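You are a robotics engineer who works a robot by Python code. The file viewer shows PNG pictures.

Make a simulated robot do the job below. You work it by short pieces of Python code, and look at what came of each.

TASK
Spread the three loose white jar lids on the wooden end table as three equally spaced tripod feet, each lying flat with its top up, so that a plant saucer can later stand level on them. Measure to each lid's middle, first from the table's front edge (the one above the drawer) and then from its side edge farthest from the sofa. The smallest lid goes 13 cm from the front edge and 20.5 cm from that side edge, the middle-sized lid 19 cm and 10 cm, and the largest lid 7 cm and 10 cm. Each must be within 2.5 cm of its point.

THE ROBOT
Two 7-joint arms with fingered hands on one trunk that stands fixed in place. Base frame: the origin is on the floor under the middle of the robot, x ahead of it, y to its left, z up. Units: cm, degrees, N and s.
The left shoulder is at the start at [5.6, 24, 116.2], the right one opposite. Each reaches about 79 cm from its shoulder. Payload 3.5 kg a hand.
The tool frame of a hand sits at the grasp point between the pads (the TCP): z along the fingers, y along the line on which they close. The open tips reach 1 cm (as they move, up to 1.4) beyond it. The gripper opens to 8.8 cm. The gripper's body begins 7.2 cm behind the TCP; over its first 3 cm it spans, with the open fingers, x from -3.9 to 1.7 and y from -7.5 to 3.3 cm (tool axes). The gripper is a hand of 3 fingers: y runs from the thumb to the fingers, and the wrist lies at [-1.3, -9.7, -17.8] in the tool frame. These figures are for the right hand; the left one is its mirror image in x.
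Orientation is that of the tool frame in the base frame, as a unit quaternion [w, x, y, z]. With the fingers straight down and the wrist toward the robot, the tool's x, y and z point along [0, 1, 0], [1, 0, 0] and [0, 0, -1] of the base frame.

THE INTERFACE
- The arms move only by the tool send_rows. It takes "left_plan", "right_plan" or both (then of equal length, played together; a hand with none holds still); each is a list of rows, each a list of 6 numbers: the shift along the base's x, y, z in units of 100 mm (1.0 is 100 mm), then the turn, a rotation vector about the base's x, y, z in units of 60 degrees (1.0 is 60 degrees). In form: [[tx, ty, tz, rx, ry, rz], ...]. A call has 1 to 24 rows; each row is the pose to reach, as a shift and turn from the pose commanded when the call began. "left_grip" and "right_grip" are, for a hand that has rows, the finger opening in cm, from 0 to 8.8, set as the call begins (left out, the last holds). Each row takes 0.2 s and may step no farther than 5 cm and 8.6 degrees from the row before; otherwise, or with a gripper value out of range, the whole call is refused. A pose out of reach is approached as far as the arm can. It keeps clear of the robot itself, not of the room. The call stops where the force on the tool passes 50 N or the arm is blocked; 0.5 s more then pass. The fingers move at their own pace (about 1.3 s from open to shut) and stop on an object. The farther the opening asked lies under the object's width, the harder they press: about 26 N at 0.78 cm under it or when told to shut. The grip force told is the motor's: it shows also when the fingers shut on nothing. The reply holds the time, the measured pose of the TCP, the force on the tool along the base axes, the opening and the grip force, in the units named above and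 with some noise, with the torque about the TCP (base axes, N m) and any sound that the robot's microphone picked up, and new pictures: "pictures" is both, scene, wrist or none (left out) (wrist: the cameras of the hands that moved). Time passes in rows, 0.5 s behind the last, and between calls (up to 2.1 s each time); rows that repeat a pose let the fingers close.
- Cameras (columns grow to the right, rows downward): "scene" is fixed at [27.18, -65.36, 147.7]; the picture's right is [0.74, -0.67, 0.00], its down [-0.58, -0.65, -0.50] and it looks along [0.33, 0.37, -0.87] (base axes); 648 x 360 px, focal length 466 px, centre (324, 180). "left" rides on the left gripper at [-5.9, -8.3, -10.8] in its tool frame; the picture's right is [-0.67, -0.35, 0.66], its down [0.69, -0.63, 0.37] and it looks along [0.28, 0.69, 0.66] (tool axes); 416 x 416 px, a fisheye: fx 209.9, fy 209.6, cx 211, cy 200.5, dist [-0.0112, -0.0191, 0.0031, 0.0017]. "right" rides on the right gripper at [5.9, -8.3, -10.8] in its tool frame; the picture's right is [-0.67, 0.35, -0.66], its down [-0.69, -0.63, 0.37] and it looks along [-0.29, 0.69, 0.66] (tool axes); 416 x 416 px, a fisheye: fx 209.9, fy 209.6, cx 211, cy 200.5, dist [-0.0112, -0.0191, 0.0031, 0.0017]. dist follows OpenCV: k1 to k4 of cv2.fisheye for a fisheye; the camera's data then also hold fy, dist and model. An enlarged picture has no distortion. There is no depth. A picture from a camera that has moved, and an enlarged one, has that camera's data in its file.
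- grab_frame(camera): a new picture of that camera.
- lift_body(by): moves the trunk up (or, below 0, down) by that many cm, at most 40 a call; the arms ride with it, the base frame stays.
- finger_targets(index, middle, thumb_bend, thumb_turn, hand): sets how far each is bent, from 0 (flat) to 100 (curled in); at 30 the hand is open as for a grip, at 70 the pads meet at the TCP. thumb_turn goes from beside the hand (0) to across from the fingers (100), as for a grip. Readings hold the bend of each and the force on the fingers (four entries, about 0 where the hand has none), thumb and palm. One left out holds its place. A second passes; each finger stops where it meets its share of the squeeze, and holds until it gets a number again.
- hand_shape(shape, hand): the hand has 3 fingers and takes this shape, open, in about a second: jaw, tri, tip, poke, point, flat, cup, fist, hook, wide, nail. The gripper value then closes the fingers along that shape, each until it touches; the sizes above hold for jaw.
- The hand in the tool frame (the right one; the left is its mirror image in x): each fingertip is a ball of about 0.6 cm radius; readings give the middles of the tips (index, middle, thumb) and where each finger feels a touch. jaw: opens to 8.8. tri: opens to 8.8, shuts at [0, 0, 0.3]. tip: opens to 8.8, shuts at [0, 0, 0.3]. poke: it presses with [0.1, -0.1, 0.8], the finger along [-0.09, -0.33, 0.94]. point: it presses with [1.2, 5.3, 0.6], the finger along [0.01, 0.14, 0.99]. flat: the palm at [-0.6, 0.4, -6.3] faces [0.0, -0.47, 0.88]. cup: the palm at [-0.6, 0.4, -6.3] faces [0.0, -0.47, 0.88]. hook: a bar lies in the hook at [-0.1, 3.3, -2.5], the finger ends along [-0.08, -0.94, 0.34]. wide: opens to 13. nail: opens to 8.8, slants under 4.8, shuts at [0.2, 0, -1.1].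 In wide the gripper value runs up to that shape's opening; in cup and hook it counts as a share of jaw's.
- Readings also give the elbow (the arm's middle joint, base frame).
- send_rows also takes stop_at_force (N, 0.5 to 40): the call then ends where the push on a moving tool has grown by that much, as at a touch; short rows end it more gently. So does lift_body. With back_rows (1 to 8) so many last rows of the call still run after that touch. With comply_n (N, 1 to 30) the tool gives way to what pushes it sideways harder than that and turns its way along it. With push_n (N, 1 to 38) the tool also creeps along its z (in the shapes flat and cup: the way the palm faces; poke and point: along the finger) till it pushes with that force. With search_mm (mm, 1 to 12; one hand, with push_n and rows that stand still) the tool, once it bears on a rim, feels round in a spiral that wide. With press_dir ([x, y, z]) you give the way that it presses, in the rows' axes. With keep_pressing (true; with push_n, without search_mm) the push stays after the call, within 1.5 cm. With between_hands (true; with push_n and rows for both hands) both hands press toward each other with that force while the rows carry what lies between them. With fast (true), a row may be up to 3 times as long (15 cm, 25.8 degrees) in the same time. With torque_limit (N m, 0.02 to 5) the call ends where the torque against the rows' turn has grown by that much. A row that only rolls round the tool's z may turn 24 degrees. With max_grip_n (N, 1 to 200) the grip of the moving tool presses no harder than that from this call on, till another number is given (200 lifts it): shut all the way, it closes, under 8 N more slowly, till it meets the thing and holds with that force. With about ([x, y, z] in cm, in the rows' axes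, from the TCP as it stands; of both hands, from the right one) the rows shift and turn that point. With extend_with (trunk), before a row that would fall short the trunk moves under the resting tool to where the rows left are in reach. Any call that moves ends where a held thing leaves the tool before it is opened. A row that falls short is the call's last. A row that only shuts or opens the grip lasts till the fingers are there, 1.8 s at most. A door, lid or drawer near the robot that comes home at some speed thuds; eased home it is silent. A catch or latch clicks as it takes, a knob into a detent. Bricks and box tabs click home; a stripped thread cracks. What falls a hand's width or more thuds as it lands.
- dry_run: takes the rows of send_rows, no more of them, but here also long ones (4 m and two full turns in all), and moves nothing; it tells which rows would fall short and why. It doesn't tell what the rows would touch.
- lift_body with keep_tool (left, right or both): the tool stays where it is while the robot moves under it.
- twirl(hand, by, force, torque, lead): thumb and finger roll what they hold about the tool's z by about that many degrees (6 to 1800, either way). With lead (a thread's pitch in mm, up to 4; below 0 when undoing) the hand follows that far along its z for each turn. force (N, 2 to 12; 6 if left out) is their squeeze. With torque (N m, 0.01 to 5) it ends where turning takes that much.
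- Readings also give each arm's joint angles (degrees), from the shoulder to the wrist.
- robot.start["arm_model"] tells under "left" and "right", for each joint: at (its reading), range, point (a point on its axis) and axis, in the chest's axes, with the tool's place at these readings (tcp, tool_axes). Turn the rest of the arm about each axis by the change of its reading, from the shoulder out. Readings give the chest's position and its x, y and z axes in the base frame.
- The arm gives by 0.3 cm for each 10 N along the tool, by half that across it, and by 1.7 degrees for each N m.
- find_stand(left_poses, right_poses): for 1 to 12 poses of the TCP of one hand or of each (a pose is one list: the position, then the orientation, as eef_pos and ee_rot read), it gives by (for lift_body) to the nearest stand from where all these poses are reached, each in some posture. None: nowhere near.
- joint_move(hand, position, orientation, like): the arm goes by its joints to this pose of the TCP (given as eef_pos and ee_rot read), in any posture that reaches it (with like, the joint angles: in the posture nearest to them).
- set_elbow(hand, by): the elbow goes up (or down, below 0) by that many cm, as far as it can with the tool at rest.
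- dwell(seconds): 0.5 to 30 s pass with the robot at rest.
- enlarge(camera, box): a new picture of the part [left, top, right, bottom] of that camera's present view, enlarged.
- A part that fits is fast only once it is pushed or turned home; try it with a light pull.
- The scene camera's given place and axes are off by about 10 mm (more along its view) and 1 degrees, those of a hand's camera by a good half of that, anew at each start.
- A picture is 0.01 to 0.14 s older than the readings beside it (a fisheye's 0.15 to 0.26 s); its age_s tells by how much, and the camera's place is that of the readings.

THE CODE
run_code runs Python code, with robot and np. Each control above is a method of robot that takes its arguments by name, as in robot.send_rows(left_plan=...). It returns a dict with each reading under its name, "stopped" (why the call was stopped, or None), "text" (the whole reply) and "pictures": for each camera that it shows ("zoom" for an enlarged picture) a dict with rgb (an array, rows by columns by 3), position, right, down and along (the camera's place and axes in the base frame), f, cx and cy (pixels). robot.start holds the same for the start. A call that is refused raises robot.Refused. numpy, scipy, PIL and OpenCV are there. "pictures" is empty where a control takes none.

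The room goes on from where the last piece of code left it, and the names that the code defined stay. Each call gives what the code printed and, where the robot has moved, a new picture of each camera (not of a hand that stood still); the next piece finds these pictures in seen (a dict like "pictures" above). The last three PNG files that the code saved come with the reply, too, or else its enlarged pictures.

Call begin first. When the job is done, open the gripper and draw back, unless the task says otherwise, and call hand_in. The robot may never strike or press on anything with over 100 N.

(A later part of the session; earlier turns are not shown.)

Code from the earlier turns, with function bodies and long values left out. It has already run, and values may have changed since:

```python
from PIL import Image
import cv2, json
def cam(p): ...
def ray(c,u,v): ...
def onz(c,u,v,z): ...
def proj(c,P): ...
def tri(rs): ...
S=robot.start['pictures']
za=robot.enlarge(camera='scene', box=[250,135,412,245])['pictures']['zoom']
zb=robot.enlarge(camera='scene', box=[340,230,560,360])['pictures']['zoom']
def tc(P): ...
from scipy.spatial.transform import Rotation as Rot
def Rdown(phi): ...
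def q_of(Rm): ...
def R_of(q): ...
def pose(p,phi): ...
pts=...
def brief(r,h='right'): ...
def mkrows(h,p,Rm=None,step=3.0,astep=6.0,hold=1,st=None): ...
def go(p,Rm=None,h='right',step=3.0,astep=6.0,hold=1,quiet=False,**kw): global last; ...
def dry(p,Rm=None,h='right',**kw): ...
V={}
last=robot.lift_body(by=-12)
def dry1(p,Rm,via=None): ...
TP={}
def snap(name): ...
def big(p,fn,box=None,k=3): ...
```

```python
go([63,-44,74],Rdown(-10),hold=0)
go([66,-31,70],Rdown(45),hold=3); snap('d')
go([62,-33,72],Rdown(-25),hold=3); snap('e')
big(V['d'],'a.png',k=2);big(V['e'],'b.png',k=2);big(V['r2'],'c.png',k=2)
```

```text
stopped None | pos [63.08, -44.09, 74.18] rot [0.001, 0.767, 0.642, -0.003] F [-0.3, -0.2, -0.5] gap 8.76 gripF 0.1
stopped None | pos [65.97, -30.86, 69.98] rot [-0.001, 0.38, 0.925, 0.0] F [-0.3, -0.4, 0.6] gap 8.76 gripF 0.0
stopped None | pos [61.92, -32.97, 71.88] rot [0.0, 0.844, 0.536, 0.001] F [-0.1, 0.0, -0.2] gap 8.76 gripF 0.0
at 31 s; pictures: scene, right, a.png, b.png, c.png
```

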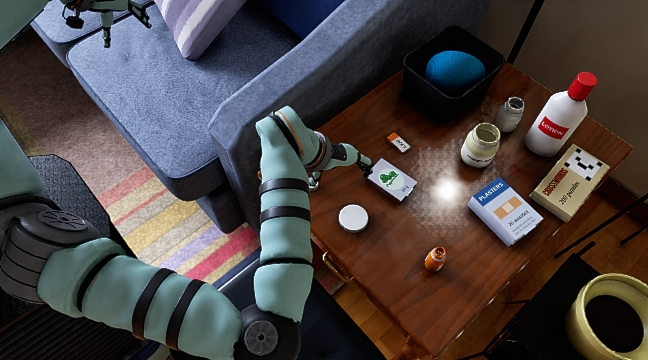

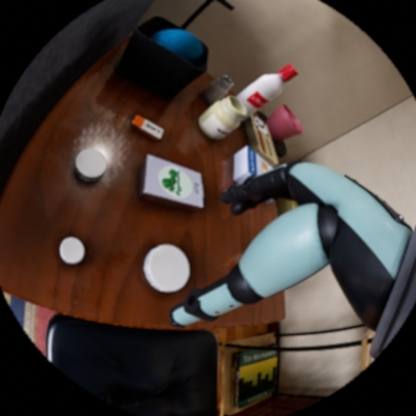

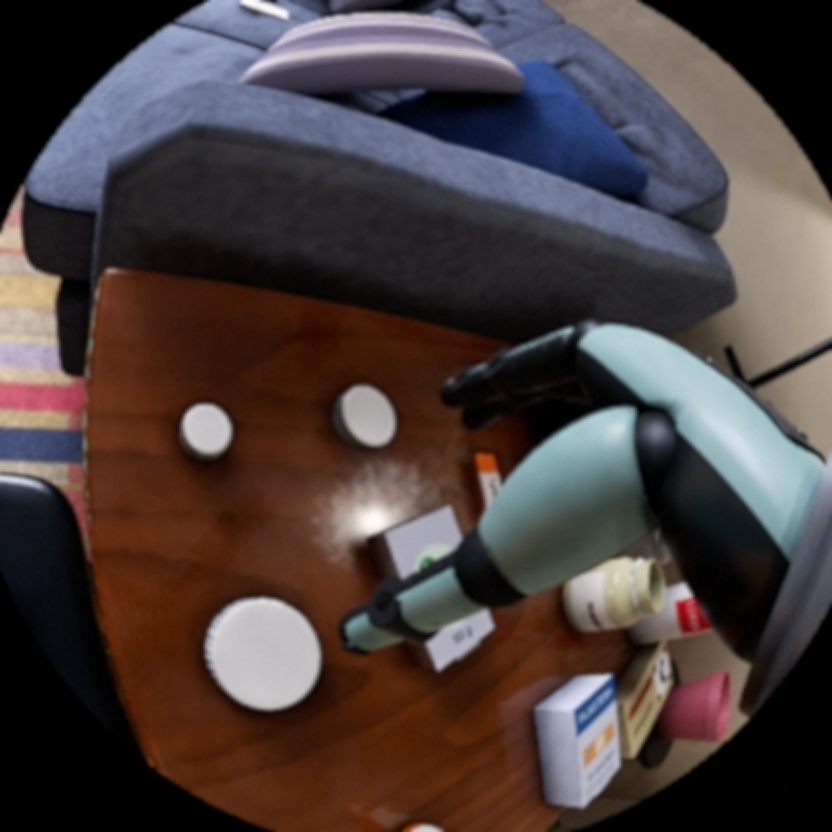

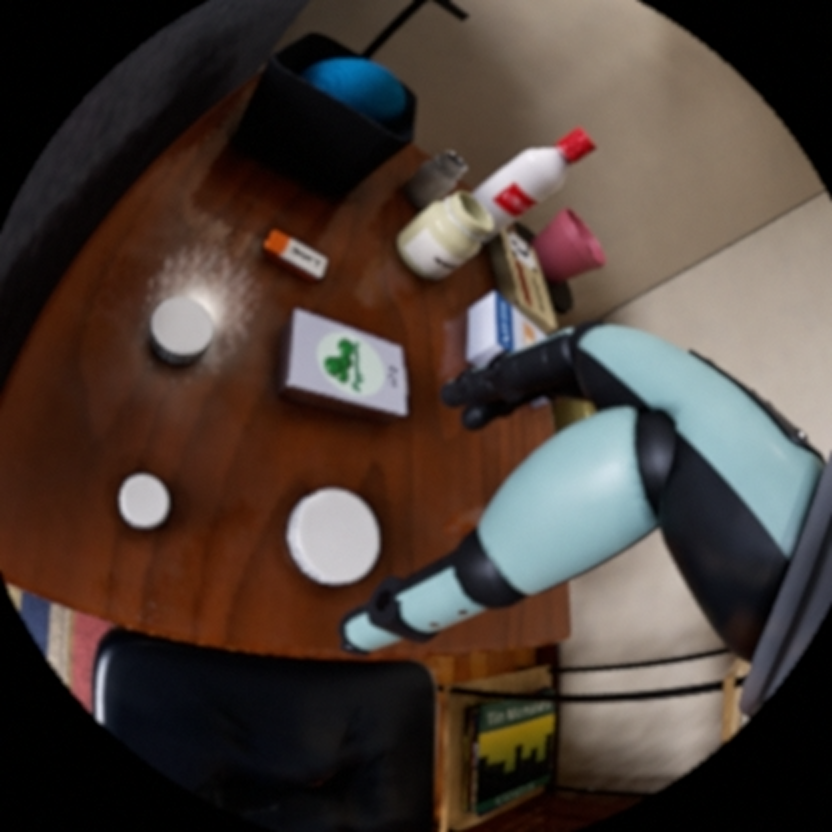

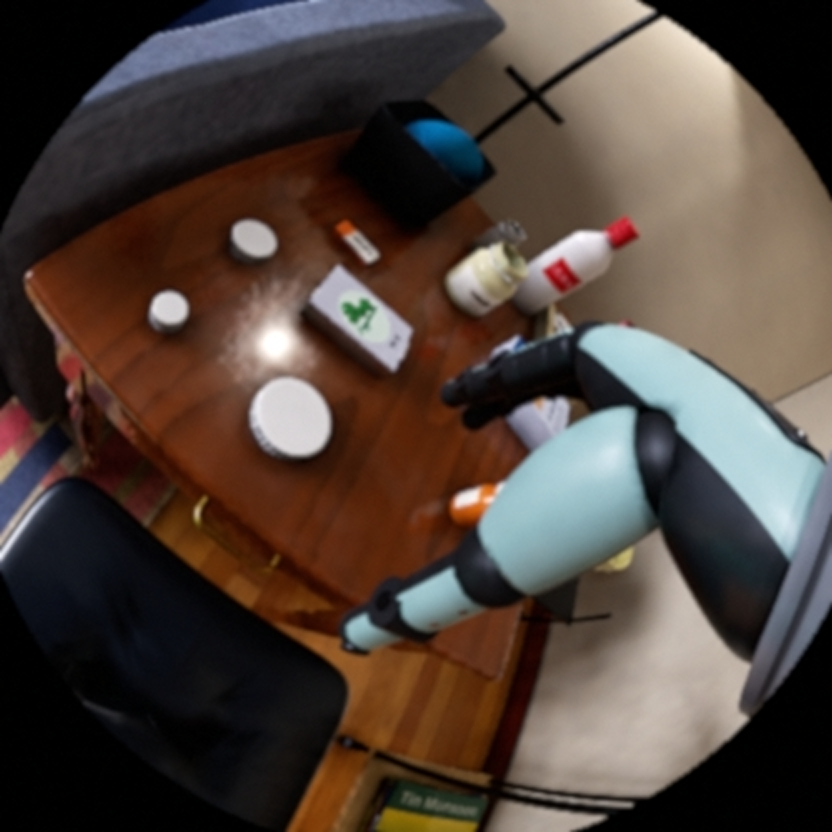

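```python
from scipy.optimize import least_squares
obs={
'r2':dict(s=(169,308),m=(254,238),l=(292,416),pfl=(339,266),pnl=(306,303),pnr=(395,372),FL=(27,273),FR=(494,680),cap=(622,232)),
'a':dict(s=(150,376),m=(281,284),l=(310,547),pfl=(390,334),pnl=(347,381),pnr=(451,485),FR=(516,822),bt=(588,650),cap=(711,313)),
'b':dict(pfl=(88,164),pnl=(40,206),pnr=(127,260),pfr=(168,211),FR=(313,671),bt=(263,387),cap=(483,79)),
'c':dict(FR=(430,510),bt=(279,406)),
'd':dict(s=(207,429),m=(368,415),l=(265,653),FL=(105,270),pfl=(450,506),pnl=(381,534),pnr=(440,671),pfr=(494,626)),
'e':dict(s=(144,501),m=(182,324),l=(335,536),pfl=(295,310),pnl=(285,387),pnr=(408,415),pfr=(404,346),FR=(570,636),cap=(576,145))}
sobs=[(za,dict(s=(261.5,156),m=(372,55),l=(397.5,267),pfl=(490,76),pnl=(435,134),pnr=(554,214),pfr=(605,155),FL=(85,123))),(zb,dict(FR=(284,354),bt=(296,60))),(S['scene'],dict(cap=(582,86)))]
names=sorted({k for o in obs.values() for k in o})
def corr(c,x):
    M=np.column_stack([c['right'],c['down'],c['along']])
    M2=M@Rot.from_rotvec(np.radians(x[3:6])).as_matrix()
    d=dict(c); d['position']=c['position']+M@x[:3]; d['right'],d['down'],d['along']=M2.T
    return d
P0={n:tri([ray(V[v],o[n][0]/2,o[n][1]/2) for v,o in obs.items() if n in o]) for n in names}
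for n in names: print(n,*P0[n])
def res(x):
    out=[x[:3]/0.4,x[3:6]/0.5,x[6:9]/1.0,x[9:12]/0.8]
    P={n:x[12+3*i:15+3*i] for i,n in enumerate(names)}
    for v,o in obs.items():
        c=corr(V[v],x[:6])
        for n,uv in o.items(): out.append((proj(c,P[n])-np.array(uv)/2)/0.9)
    for c0,o in sobs:
        c=corr(c0,x[6:12])
        for n,uv in o.items(): out.append((proj(c,P[n])-np.array(uv))/(0.6*c0['f']/466))
    return np.concatenate(out)
x0=np.r_[np.zeros(12),np.concatenate([P0[n][0] for n in names])]
sol=least_squares(res,x0,loss='soft_l1'); X=sol.x
print('wrist',X[:6],'scene',X[6:12],'rms',np.sqrt(np.mean(sol.fun**2)),np.abs(sol.fun).max())
PT={n:X[12+3*i:15+3*i] for i,n in enumerate(names)}
for n in names: print(n,PT[n])
W=lambda c:corr(c,X[:6]); SC=lambda c:corr(c,X[6:12])
# fingertip check
p,Rm=TP['e']
for t in last['right_fingertips']: print(proj(V['e'],p+Rm@t)*2,proj(W(V['e']),p+Rm@t)*2)
print('sofa',tri([ray(W(V['d']),190/2,124/2),ray(SC(S['scene']),247,141)]),tri([ray(W(V['d']),110/2,180/2),ray(SC(S['scene']),228,156)]))
```

```text
FL [ 54.66 -13.73  56.32] [0.17, 0.17]
FR [ 54.51 -66.85  58.03] [0.31, 0.38, 0.21, 0.6, 0.29]
bt [ 67.16 -54.44  65.52] [0.37, 0.22, 0.48]
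cap [107.52 -51.68  78.73] [0.23, 0.25, 0.2, 0.28]
l [ 62.75 -37.7   58.11] [0.26, 0.08, 0.52, 0.38]
m [ 73.89 -23.63  57.46] [0.15, 0.17, 0.41, 0.27]
pfl [ 76.33 -31.16  60.67] [0.29, 0.12, 0.4, 0.74, 0.61]
pfr [ 77.65 -40.4   61.02] [0.47, 0.58, 0.42]
pnl [ 70.45 -31.92  60.39] [0.4, 0.27, 0.39, 0.81, 0.58]
pnr [ 71.84 -41.49  60.73] [0.3, 0.02, 0.46, 0.78, 0.44]
s [ 61.68 -24.95  57.97] [0.16, 0.13, 0.45, 0.36]
wrist [ 0.29 -0.47  0.34  0.47  0.43  0.86] scene [ 0.23 -0.94  1.44  1.17  0.82 -0.42] rms 0.6949669721741014 1.7206984803801597
FL [ 55.36 -14.36  58.29]
FR [ 55.23 -66.95  58.01]
bt [ 67.85 -54.75  65.74]
cap [108.16 -52.14  79.58]
l [ 63.06 -37.03  59.67]
m [ 73.21 -23.97  59.8 ]
pfl [ 77.34 -31.06  61.06]
pfr [ 78.55 -40.4   61.21]
pnl [ 71.4  -31.78  60.76]
pnr [ 72.73 -41.34  61.02]
s [ 62.07 -25.05  59.8 ]
[446.38 386.81] [436.9  400.83]
[466.57 407.06] [457.99 420.81]
[354.63 602.89] [344.55 625.51]
sofa (array([ 56.87, -11.29,  67.42]), [1.24, 1.24]) (array([53.4 , -5.79, 58.03]), [0.48, 0.48])
at 31 s; pictures: none, as the robot has not moved
```

```python
def overlay(v,fn,box,k=6,extra=[]):
    im=cv2.resize(V[v]['rgb'][box[1]:box[3],box[0]:box[2]],None,fx=k,fy=k,interpolation=cv2.INTER_CUBIC)
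    im=(255*(im/255.)**0.6).astype(np.uint8)
    p,Rm=TP[v]
    for t in last['right_fingertips']:
        for c,col in [(V[v],(255,0,0)),(W(V[v]),(0,255,0))]:
            P=p+Rm@t; uv=(proj(c,P)-box[:2])*k; rad=0.6/np.linalg.norm(P-c['position'])*210*k
            cv2.circle(im,tuple(int(a) for a in uv),int(rad),col,1)
    Image.fromarray(im).save(fn)
overlay('e','a.png',[150,160,310,340],5)
overlay('c','b.png',[150,160,310,340],5)
```

```text
at 31 s; pictures: a.png, b.png
```

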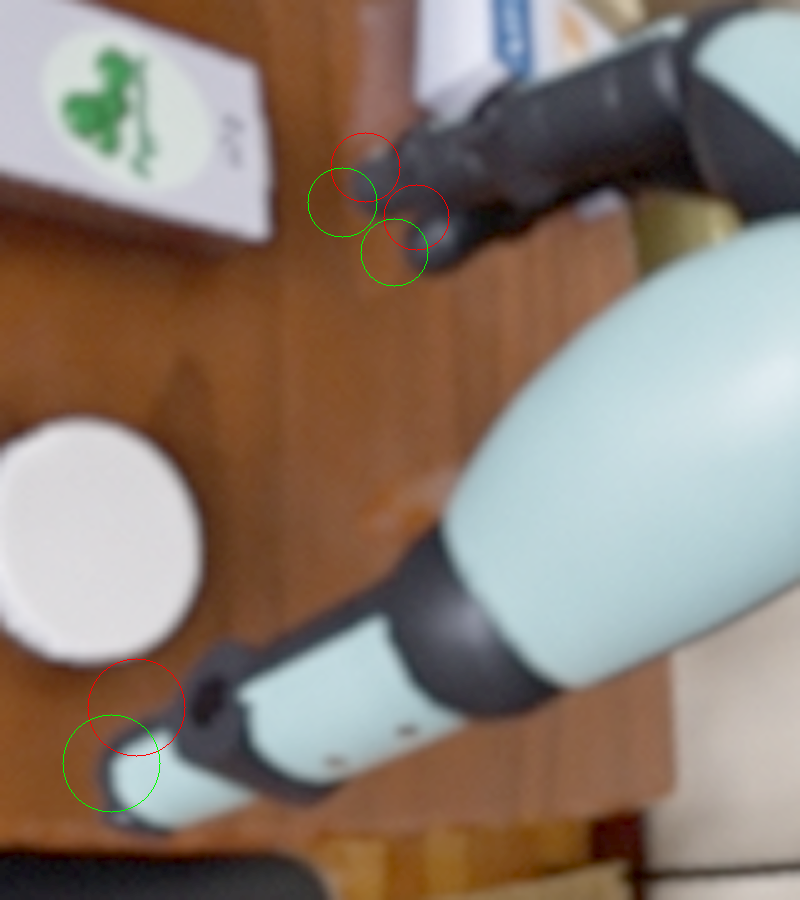

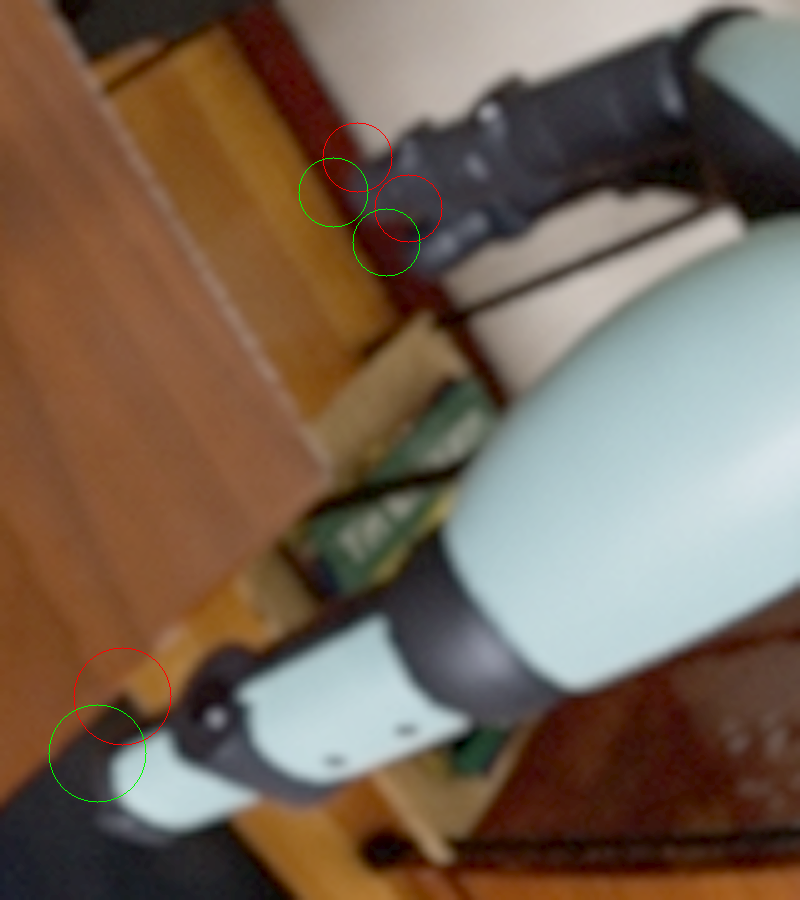

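```python
tipuv=[np.array([150+385/5,160+187/5]),np.array([150+437/5,160+240/5]),np.array([150+148/5,160+783/5])]
tips0=np.array(last['right_fingertips'])
# camera pose in tool frame (mean over views)
cp=np.mean([TP[v][1].T@(V[v]['position']-TP[v][0]) for v in TP],0)
cM=np.mean([TP[v][1].T@np.column_stack([V[v]['right'],V[v]['down'],V[v]['along']]) for v in TP],0)
print(cp,cM.T, np.std([TP[v][1].T@(V[v]['position']-TP[v][0]) for v in TP],0))
CT=cam(V['e']); CT['position']=cp; CT['right'],CT['down'],CT['along']=cM.T
def res2(x):
    c=corr(CT,x[:6])
    return np.r_[res(x),np.concatenate([(proj(c,t)-uv)/2.0 for t,uv in zip(tips0,tipuv)])]
sol=least_squares(res2,X,loss='soft_l1'); X=sol.x
print('wrist',X[:6],'scene',X[6:12],'rms',np.sqrt(np.mean(sol.fun**2)),np.abs(sol.fun).max(),sol.fun[-6:])
PT={n:X[12+3*i:15+3*i] for i,n in enumerate(names)}
for n in names: print(n,PT[n])
```

```text
[  5.83  -8.36 -10.76] [[-0.67  0.35 -0.66]
 [-0.69 -0.63  0.37]
 [-0.29  0.69  0.66]] [0.07 0.09 0.04]
wrist [-0.28 -0.31  0.99  0.27  0.27  0.72] scene [ 0.42 -0.91  2.19  0.96  0.7  -0.38] rms 0.7434452878801978 2.4823050679629906 [-0.66 -0.46 -0.56 -0.52  0.06 -1.28]
FL [ 55.36 -14.34  57.42]
FR [ 55.28 -66.92  57.14]
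bt [ 67.93 -54.7   64.87]
cap [108.35 -52.06  78.48]
l [ 63.1  -36.96  58.77]
m [ 73.22 -23.91  58.88]
pfl [ 77.39 -30.98  60.08]
pfr [ 78.61 -40.35  60.25]
pnl [ 71.46 -31.7   59.8 ]
pnr [ 72.79 -41.28  60.08]
s [ 62.08 -24.99  58.93]
at 31 s; pictures: none, as the robot has not moved
```

```python
def projN(c,P):
    q=P-c['position']; x,y,z=q@c['right'],q@c['down'],q@c['along']
    if c.get('model')=='fisheye':
        r=np.hypot(x,y); th=np.arctan2(r,z); k=c['dist']
        td=th*(1+k[0]*th**2+k[1]*th**4+k[2]*th**6+k[3]*th**8)
        return c['cx']+c['f']*td*x/r, c['cy']+c['fy']*td*y/r
    return c['cx']+c['f']*x/z, c['cy']+c['f']*y/z
def ortho(c,z,xr,yr,k=15,grid=5,marks=[],gam=0.8):
    xs=np.arange(xr[1],xr[0],-1/k)-0.5/k; ys=np.arange(yr[1],yr[0],-1/k)-0.5/k
    Yg,Xg=np.meshgrid(ys,xs); P=np.stack([Xg,Yg,np.full_like(Xg,z)],-1)
    u,v=projN(c,P)
    im=cv2.remap(c['rgb'],(u-.5).astype(np.float32),(v-.5).astype(np.float32),cv2.INTER_CUBIC)
    im=(255*(im/255.)**gam).astype(np.uint8)
    px=lambda x,y:(int(round((yr[1]-y)*k)),int(round((xr[1]-x)*k)))
    if grid:
        for x in range(int(np.ceil(xr[0]/grid))*grid,int(xr[1])+1,grid):
            for y in range(int(np.ceil(yr[0]/grid))*grid,int(yr[1])+1,grid):
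                cv2.drawMarker(im,px(x,y),(0,255,255),cv2.MARKER_CROSS,6,1)
            cv2.putText(im,str(x),(0,px(x,0)[1]),0,0.4,(255,255,0),1)
        for y in range(int(np.ceil(yr[0]/grid))*grid,int(yr[1])+1,grid): cv2.putText(im,str(y),(px(0,y)[0]-12,10),0,0.4,(255,255,0),1)
    for x,y,r_ in marks: cv2.circle(im,px(x,y),int(round(r_*k)),(0,255,0),1)
    return im
zt=57.3
mk=[(68.3,-46.4,1.45),(74.3,-56.9,2.15),(62.3,-56.9,3.1),(67.9,-54.7,1.7)]
Image.fromarray(np.hstack([ortho(W(V[v]),zt,(50,90),(-72,-40),marks=mk) for v in 'bc'])).save('a.png')
Image.fromarray(ortho(SC(S['scene']),zt,(50,128),(-72,-8),k=11,marks=mk)).save('b.png')
mk2=[(*PT['s'][:2],1.45),(*PT['m'][:2],2.15),(*PT['l'][:2],3.1)]
Image.fromarray(np.hstack([ortho(W(V[v]),58.85,(53,80),(-43,-18),k=20,marks=mk2) for v in 'de'])).save('c.png')
```

```text
at 31 s; pictures: a.png, b.png, c.png
```

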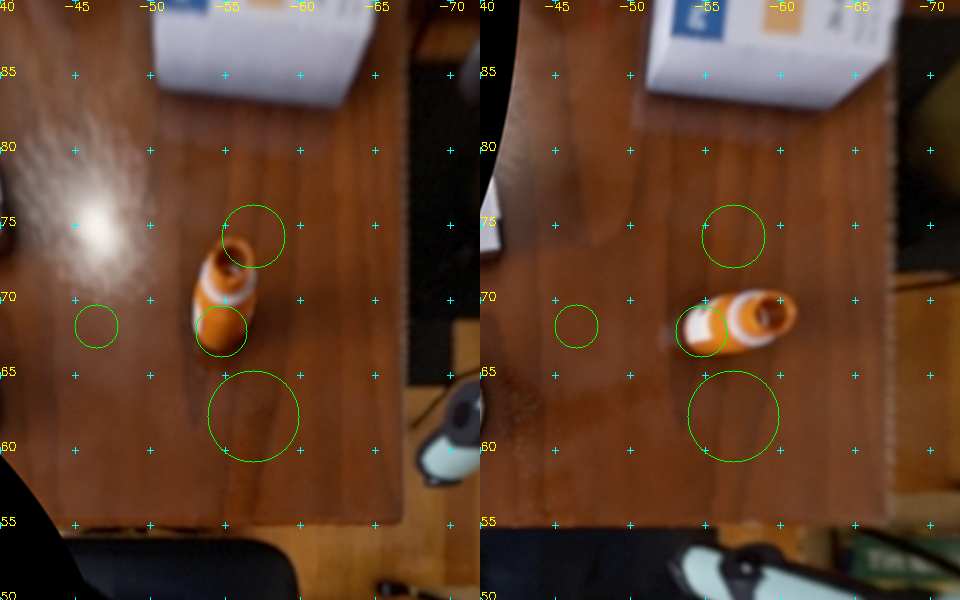

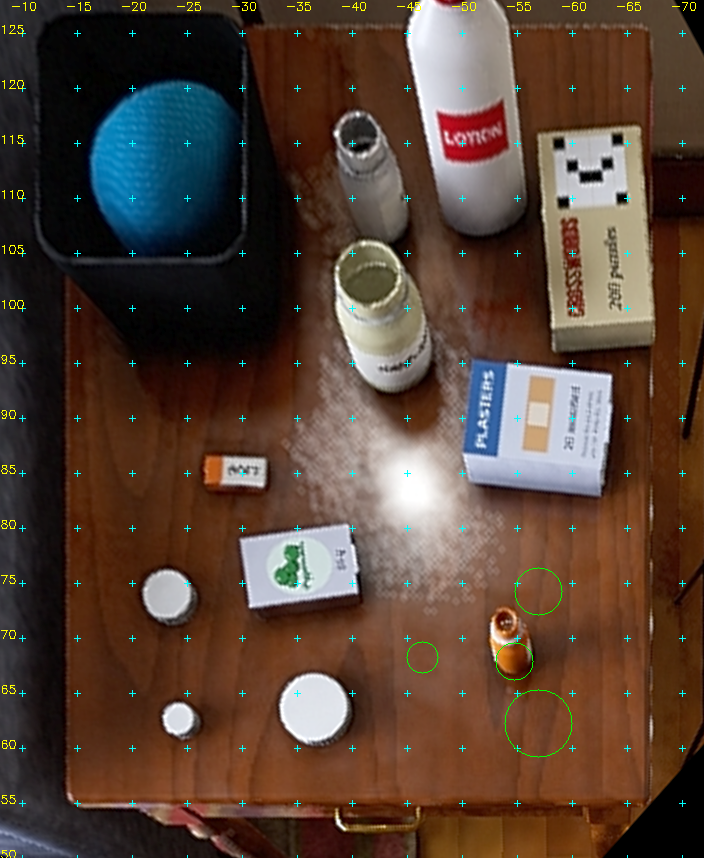

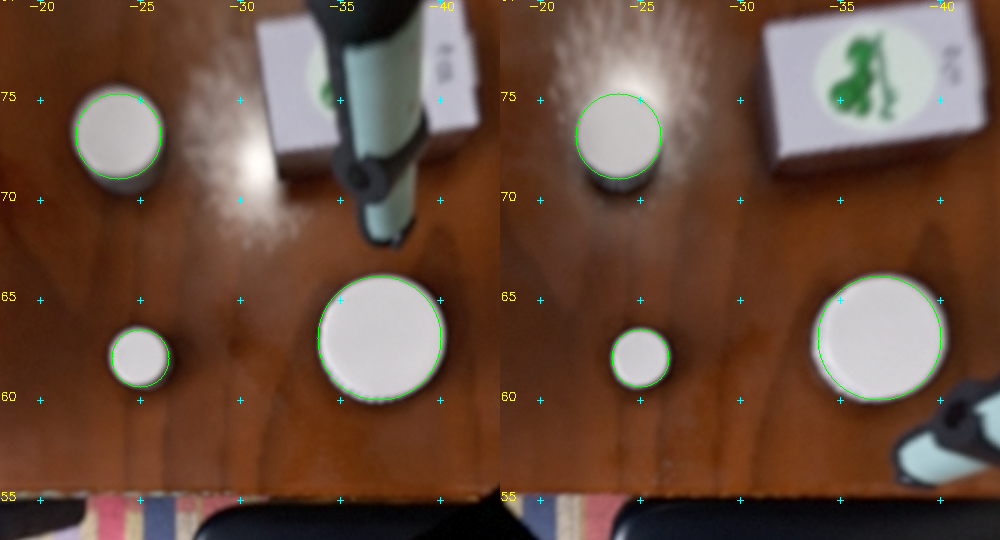

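```python
TG={'s':np.array([68.0,-46.6]),'m':np.array([74.0,-57.1]),'l':np.array([62.0,-57.1])}
def tipsw(st=None):
    st=st or last
    p=np.array(st['right_eef_pos']);Rm=R_of(st['right_ee_rot'])
    return np.array([p+Rm@t for t in st['right_fingertips']])
go([62.1,-25.0,70],Rdown(10),right_grip=5.2,hold=2)
go([62.1,-24.9,63],Rdown(10),step=1.5,hold=3); snap('f')
print(last['right_fingertips'],tipsw())
Image.fromarray(ortho(W(V['f']),58.85,(55,79),(-42,-18),k=25,marks=mk2)).save('a.png')
```

```text
stopped None | pos [62.08, -24.93, 70.09] rot [0.002, 0.643, 0.766, -0.001] F [-0.3, 0.2, 0.3] gap 5.27 gripF 0.1
stopped None | pos [62.17, -24.96, 63.11] rot [-0.002, 0.642, 0.766, 0.001] F [0.3, -0.6, -0.2] gap 5.27 gripF 0.1
[[0.44, 3.14, 0.45], [-0.83, 3.18, 0.31], [-0.04, -3.19, 0.24]] [[ 65.18 -23.98  62.66]
 [ 65.45 -25.22  62.79]
 [ 59.04 -25.56  62.87]]
at 35 s; pictures: scene, right, a.png
```

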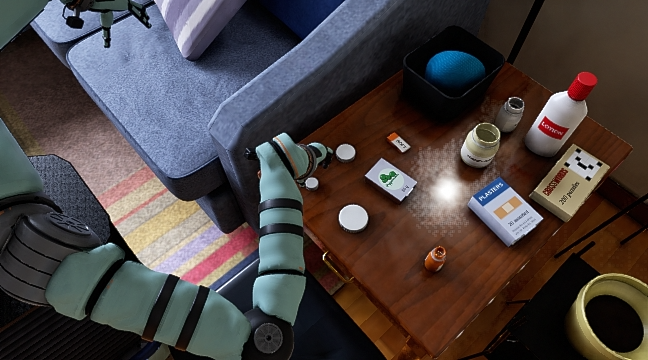

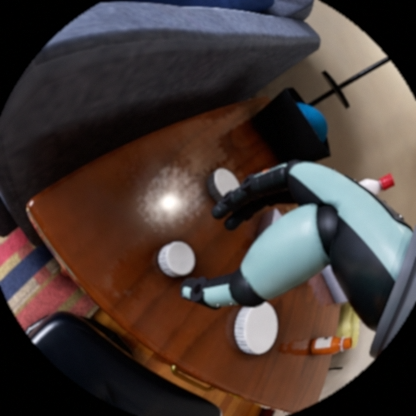

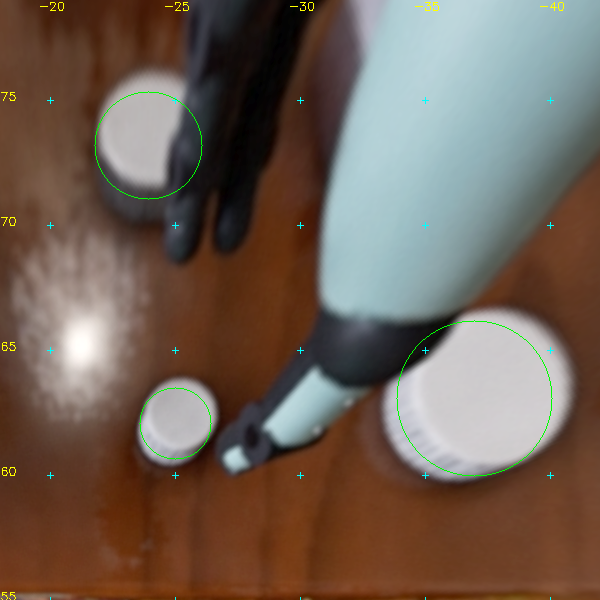

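```python
go([62.1,-24.9,60.2],Rdown(10),step=1.0,hold=2,stop_at_force=4)
r=go([62.1,-24.9,57.9],Rdown(10),step=0.15,hold=0,stop_at_force=2.5)
print(r['text']); print(tipsw())
```

```text
stopped None | pos [62.05, -24.94, 60.02] rot [-0.002, 0.642, 0.766, 0.001] F [-0.1, -1.9, 0.0] gap 5.27 gripF 0.1
stopped stopped in row 9 (right hand): the force on the tool changed by as much as was asked; the commanded pose now lies on the row's line, as far along as the tool got | pos [62.2, -24.93, 58.94] rot [0.003, 0.642, 0.767, 0.0] F [0.0, 0.3, 2.4] gap 5.3 gripF 0.1
t: 39.7
left_eef_pos: [51.06, 23.95, 73.74]
left_ee_rot: [-0.001, 0.705, 0.709, -0.003]
left_force: [0.0, -0.4, -0.3]
left_wrist_torque: [0.02, -0.01, 0.0]
left_finger_gap: 8.79
left_finger_force: 0.0
left_shape: jaw
left_bend: [30.0, 30.0, 30.0, 97.0]
left_finger forces: [0.0, 0.0, 0.1, 0.0, 0.1, 0.0]
left_fingertips: [[-0.45, 4.85, 0.2], [0.96, 5.0, 0.37], [0.02, -4.95, 0.13]]
left_joint angles: [68.4, 93.3, -27.9, 144.3, 92.5, -96.6, 103.8]
left_elbow: [29.01, 51.53, 89.95]
right_eef_pos: [62.2, -24.93, 58.94]
right_ee_rot: [0.003, 0.642, 0.767, 0.0]
right_force: [0.0, 0.3, 2.4]
right_wrist_torque: [-0.01, -0.03, 0.01]
right_finger_gap: 5.3
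right_finger_force: 0.1
right_shape: jaw
right_bend: [46.0, 46.0, 46.0, 99.0]
right_finger forces: [0.2, 0.4, 0.0, 0.0, 0.8, 0.0]
right_fingertips: [[0.44, 3.14, 0.45], [-0.83, 3.18, 0.31], [-0.04, -3.19, 0.24]]
right_touch: [-, [-0.61, 3.18, 0.9], [0.3, -3.59, 1.01]]
right_joint angles: [54.0, 66.1, -29.5, 113.8, 63.8, -77.9, 65.2]
right_elbow: [31.54, -47.44, 75.07]
right joints allow a turn about the tool's z of: [70.0, -280.0]
trunk travel left (down, up): [-0.7, 44.8]
chest position: [12.47, 0.14, 90.0]
chest axes: [[0.8641, 0.0, -0.5033], [0.0, 1.0, -0.0002], [0.5033, 0.0002, 0.8641]]
stopped in row 9 (right hand): the force on the tool changed by as much as was asked; the commanded pose now lies on the row's line, as far along as the tool got
[[ 65.22 -23.95  58.5 ]
 [ 65.48 -25.19  58.65]
 [ 59.07 -25.53  58.69]]
at 40 s; pictures: scene, right
```

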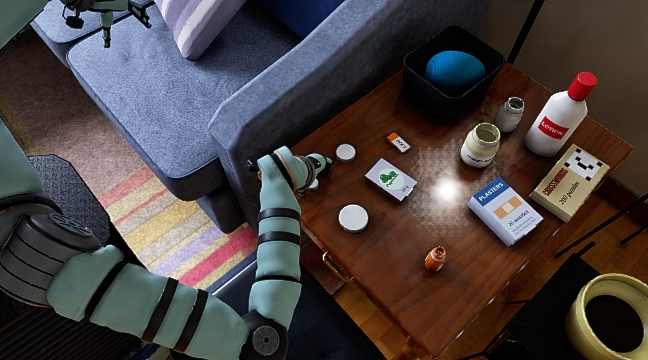

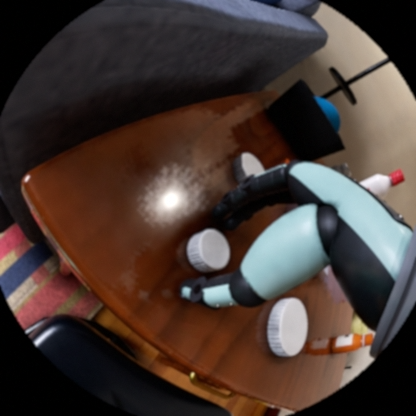

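```python
ZT=57.95
def rel(d,n=1,hold=0,**kw):
    global last
    rows=[[float(a)*(i+1)/n/10 for a in d]+[0,0,0] for i in range(n)]
    rows+= [rows[-1]]*hold
    last=robot.send_rows(right_plan=rows,**kw); brief(last); return last
def fing():
    print(' tips',last['right_fingertips'],'ff',last['right_finger forces'],'touch',last.get('right_touch'))
rel([0,0,0.22],hold=1)
rel([0,0,0],hold=7,right_grip=0,max_grip_n=8); fing()
snap('g'); big(V['g'],'a.png',[140,170,300,330],5)
```

```text
stopped None | pos [62.25, -25.02, 59.33] rot [0.003, 0.642, 0.766, 0.0] F [0.2, 0.8, 0.7] gap 5.39 gripF 0.1
stopped None | pos [62.15, -24.9, 59.18] rot [0.003, 0.642, 0.767, 0.0] F [0.4, -1.4, 0.3] gap 1.84 gripF 7.9
 tips [[0.55, 1.43, 0.41], [-0.92, 1.31, 0.39], [0.06, -1.95, 0.22]] ff [5.7, 2.6, 0.1, 0.0, 8.0, 0.0] touch [[0.31, 1.15, 0.3], [-0.78, 1.02, 0.3], [0.0, -1.45, 0.24]]
at 44 s; pictures: scene, right, a.png
```

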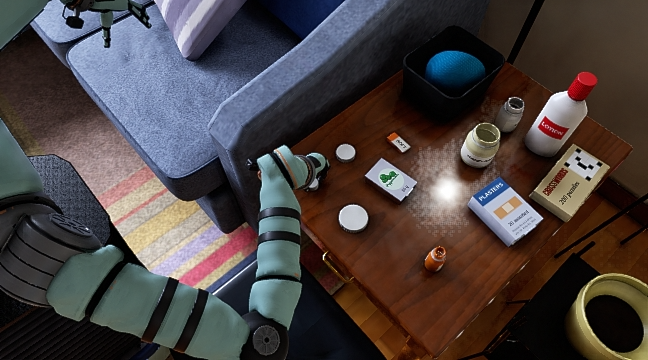

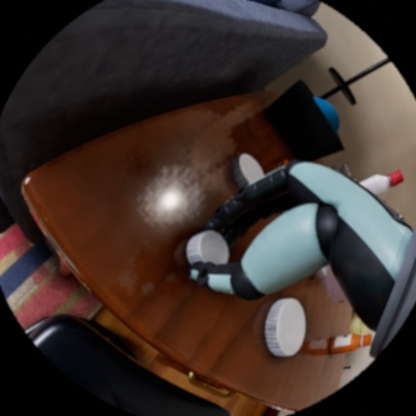

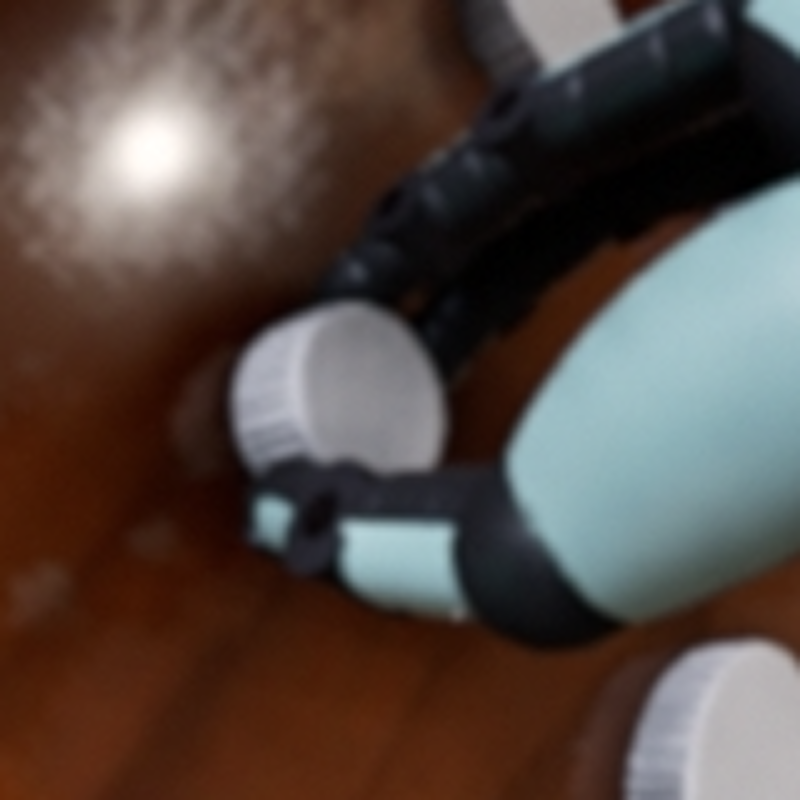

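```python
rel([0,0,2.4],n=4,hold=1); fing()
go([62.2,-25,67],Rdown(10),step=2,hold=0)
go([68.1,-46.55,67],Rdown(0),step=2,hold=2); fing()
snap('h'); big(V['h'],'a.png',[140,170,300,330],5)
```

```text
stopped None | pos [62.09, -24.88, 61.54] rot [0.003, 0.642, 0.766, 0.0] F [0.1, 0.2, -1.1] gap 1.77 gripF 7.8
 tips [[0.55, 1.43, 0.41], [-0.92, 1.31, 0.39], [0.06, -1.95, 0.22]] ff [6.0, 2.5, 0.0, 0.0, 8.2, 0.0] touch [[0.35, 1.02, 0.28], [-0.78, 1.04, 0.19], [-0.07, -1.51, 0.19]]
stopped None | pos [62.22, -25.03, 67.05] rot [-0.001, 0.642, 0.767, 0.0] F [-0.1, 0.4, 1.0] gap 1.77 gripF 8.1
stopped None | pos [68.16, -46.58, 66.83] rot [0.0, 0.71, 0.705, -0.001] F [-0.6, -0.1, 0.0] gap 1.77 gripF 7.7
 tips [[0.47, 1.34, 0.4], [-0.92, 1.31, 0.39], [0.06, -1.95, 0.22]] ff [6.1, 2.5, 0.1, 0.2, 8.0, 0.0] touch [[0.27, 0.92, 0.35], [-0.72, 1.02, 0.14], [0.0, -1.5, 0.2]]
at 49 s; pictures: scene, right, a.png
```

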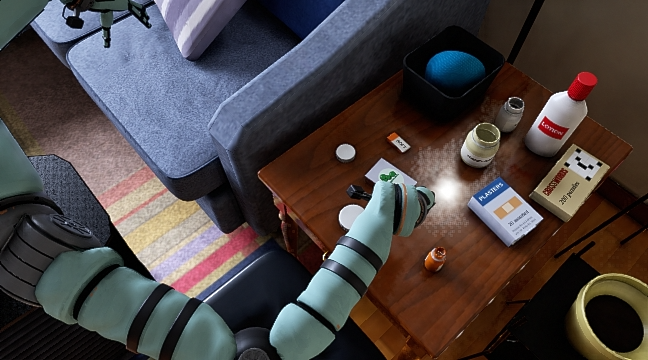

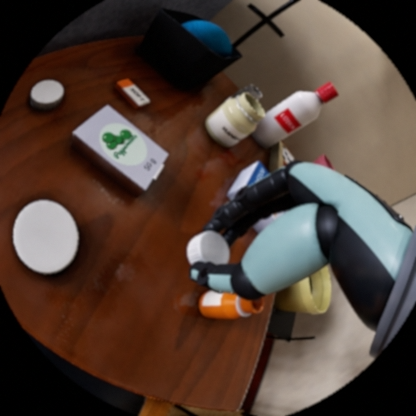

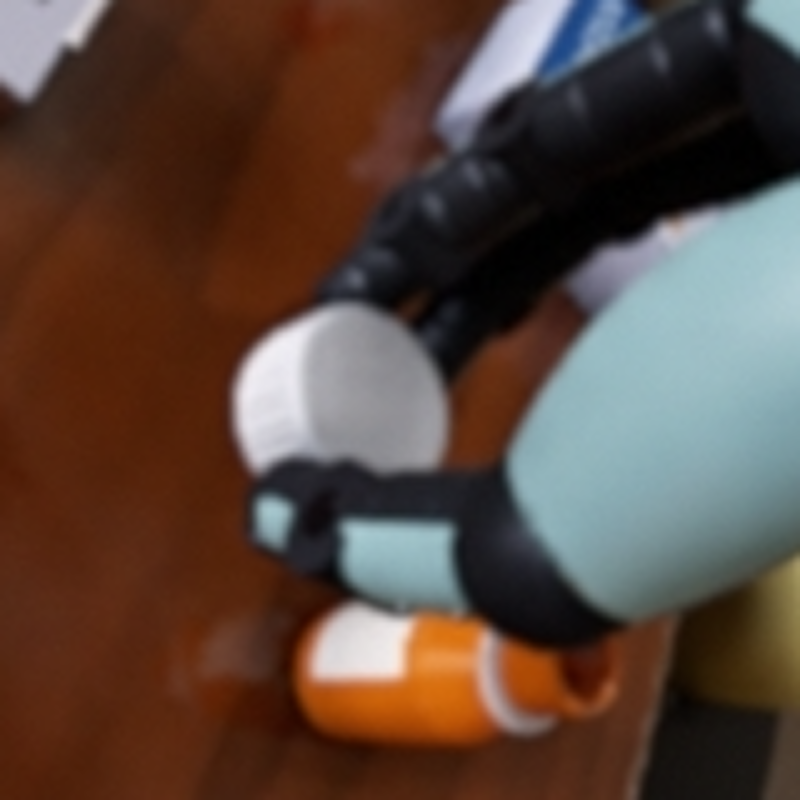

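```python
go([68.1,-46.55,60.2],Rdown(0),step=1.0,hold=2,stop_at_force=4)
r=go([68.1,-46.55,58.7],Rdown(0),step=0.12,hold=0,stop_at_force=2.5); fing()
```

```text
stopped None | pos [68.07, -46.61, 60.31] rot [-0.001, 0.706, 0.708, -0.002] F [0.0, 0.5, -0.8] gap 1.76 gripF 8.2
stopped stopped in row 13 (right hand): the held thing left the tool; the commanded pose is now the measured one | pos [68.11, -46.48, 59.14] rot [0.002, 0.706, 0.708, 0.003] F [-0.1, -0.7, -0.2] gap 0.51 gripF 0.1
 tips [[0.54, 0.49, 0.25], [-0.89, 0.61, 0.28], [-0.07, -1.02, 0.27]] ff [0.0, 0.0, 0.0, 0.0, 0.0, 0.0] touch None
at 56 s; pictures: scene, right
```

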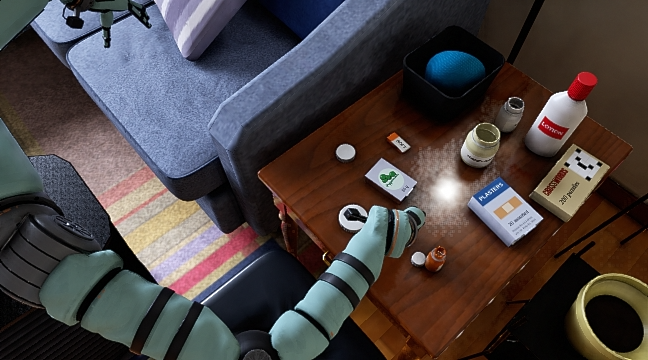

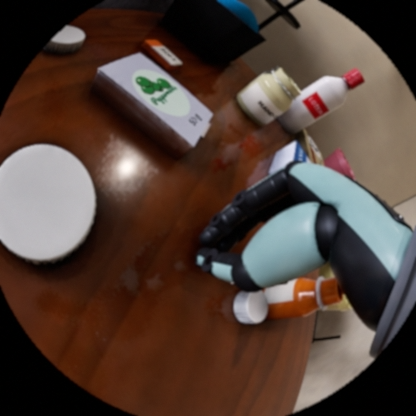

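```python
snap('i')
print(r['text'])
go([68.1,-45.5,68],Rdown(0),step=1.5,hold=3); snap('j')
zd=robot.enlarge(camera='scene', box=[385,235,475,285])['pictures']['zoom']
Image.fromarray(zd['rgb']).save('a.png')
big(V['i'],'b.png',[210,250,360,350],6)
big(V['j'],'c.png',[150,250,300,350],6)
```

```text
t: 55.5
left_eef_pos: [51.06, 23.9, 73.76]
left_ee_rot: [-0.001, 0.705, 0.709, -0.002]
left_force: [0.7, -0.1, 0.4]
left_wrist_torque: [0.0, 0.02, 0.01]
left_finger_gap: 8.79
left_finger_force: 0.0
left_shape: jaw
left_bend: [30.0, 30.0, 30.0, 97.0]
left_finger forces: [0.0, 0.1, 0.0, 0.1, 0.1, 0.1]
left_fingertips: [[-0.45, 4.85, 0.2], [0.96, 5.0, 0.37], [0.02, -4.95, 0.13]]
left_joint angles: [68.4, 93.4, -27.9, 144.3, 92.6, -96.6, 103.8]
left_elbow: [29.01, 51.53, 89.95]
right_eef_pos: [68.11, -46.48, 59.14]
right_ee_rot: [0.002, 0.706, 0.708, 0.003]
right_force: [-0.1, -0.7, -0.2]
right_wrist_torque: [0.0, -0.02, -0.01]
right_finger_gap: 0.51
right_finger_force: 0.1
right_shape: jaw
right_bend: [70.0, 69.0, 66.0, 100.0]
right_finger forces: [0.0, 0.0, 0.0, 0.0, 0.0, 0.0]
right_fingertips: [[0.54, 0.49, 0.25], [-0.89, 0.61, 0.28], [-0.07, -1.02, 0.27]]
right_joint angles: [49.0, 73.6, -17.6, 81.0, 80.9, -59.4, 29.1]
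right_elbow: [29.3, -50.11, 78.65]
right joints allow a turn about the tool's z of: [130.0, -70.0]
trunk travel left (down, up): [-0.7, 44.8]
chest position: [12.49, 0.09, 90.0]
chest axes: [[0.864, 0.0002, -0.5035], [0.0, 1.0, 0.0004], [0.5035, -0.0004, 0.864]]
stopped in row 13 (right hand): the held thing left the tool; the commanded pose is now the measured one
stopped None | pos [67.96, -45.5, 68.05] rot [0.002, 0.706, 0.708, -0.001] F [0.4, -0.9, -0.1] gap 0.02 gripF 8.1
at 58 s; pictures: scene, right, a.png, b.png, c.png
```

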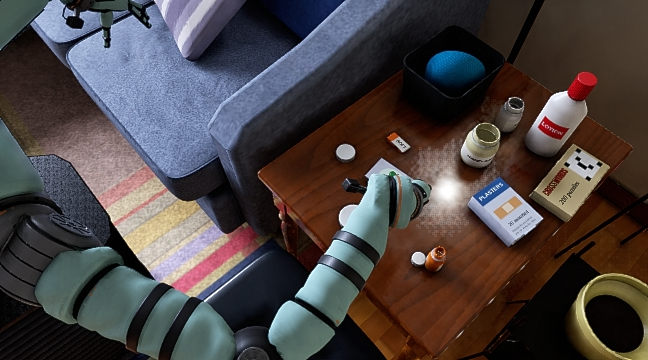

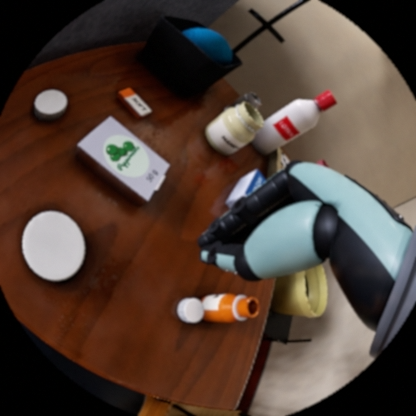

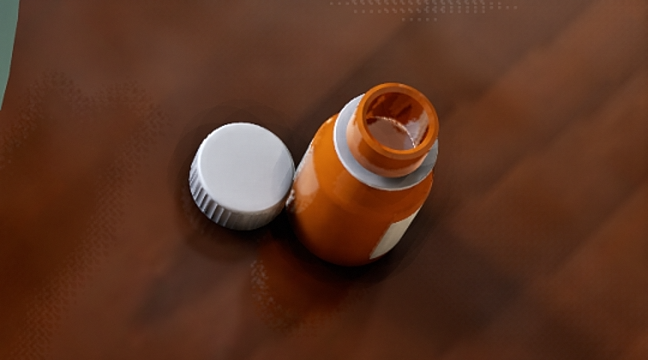

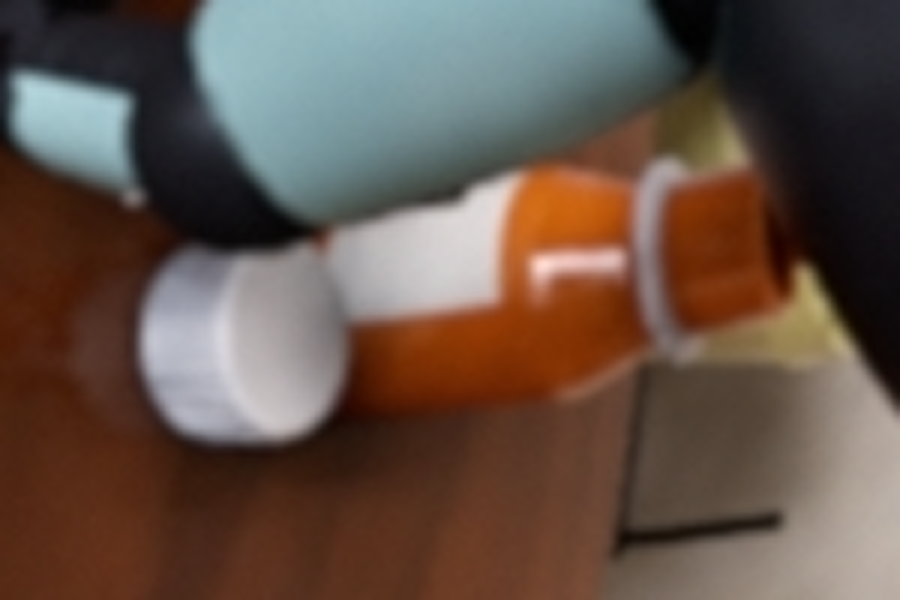

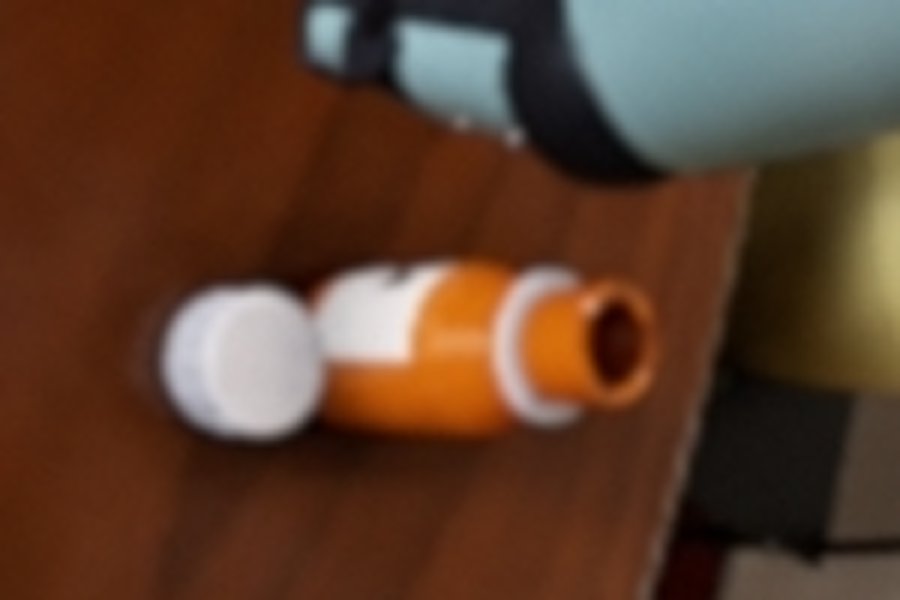

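```python
def res3(x):
    P={n:x[12+3*i:15+3*i] for i,n in enumerate(names)}
    return np.r_[res2(x),(P['FL'][2]-(ZT-0.1))/0.1,(P['FR'][2]-(ZT-0.1))/0.1,(P['s'][2]-(ZT+1.5))/0.15]
sol=least_squares(res3,X,loss='soft_l1'); X=sol.x
print('wrist',X[:6],'scene',X[6:12],'rms',np.sqrt(np.mean(sol.fun**2)))
PT={n:X[12+3*i:15+3*i] for i,n in enumerate(names)}
for n in names: print(n,PT[n])
go([68,-48,71],Rdown(10),right_grip=4.4,hold=1)
go([67,-52.5,70],Rdown(50),hold=3); snap('k')
Image.fromarray(np.hstack([ortho(W(V[v]),ZT+1.5,(60,74),(-60,-46),k=30,grid=1000,marks=[(67.9,-54.7,1.7)]) for v in 'ijk'])).save('a.png')
Image.fromarray(np.hstack([ortho(SC(zd),z,(60,74),(-60,-46),k=30,grid=1000,marks=[(67.9,-54.7,1.7)]) for z in (ZT+1.5,ZT,PT['bt'][2])])).save('b.png')
big(V['k'],'c.png',k=2)
print('lid',onz(SC(zd),243,165,ZT+1.5),'bottle top',onz(SC(zd),398,119,PT['bt'][2]), 'before',onz(SC(zb),296,60,PT['bt'][2]))
```

```text
wrist [-0.18 -0.4   0.74  0.31  0.52  0.69] scene [ 0.29 -0.87  2.26  1.08  0.8  -0.45] rms 0.782454606973938
FL [ 55.35 -14.47  57.85]
FR [ 55.25 -66.76  57.76]
bt [ 67.87 -54.65  65.25]
cap [108.08 -51.99  78.95]
l [ 63.08 -36.97  59.08]
m [ 73.21 -23.92  59.19]
pfl [ 77.38 -31.    60.41]
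pfr [ 78.55 -40.35  60.63]
pnl [ 71.46 -31.72  60.09]
pnr [ 72.75 -41.28  60.46]
s [ 62.03 -25.04  59.39]
stopped None | pos [68.03, -48.06, 70.97] rot [0.001, 0.643, 0.765, 0.003] F [-0.5, -0.4, 0.1] gap 4.16 gripF 0.1
stopped None | pos [66.92, -52.32, 69.94] rot [-0.003, 0.344, 0.939, -0.003] F [-0.4, 0.8, -0.4] gap 4.3 gripF 0.1
lid [ 66.5  -52.1   59.45] bottle top [ 67.92 -54.72  65.25] before [ 67.84 -54.69  65.25]
at 62 s; pictures: scene, right, a.png, b.png, c.png
```

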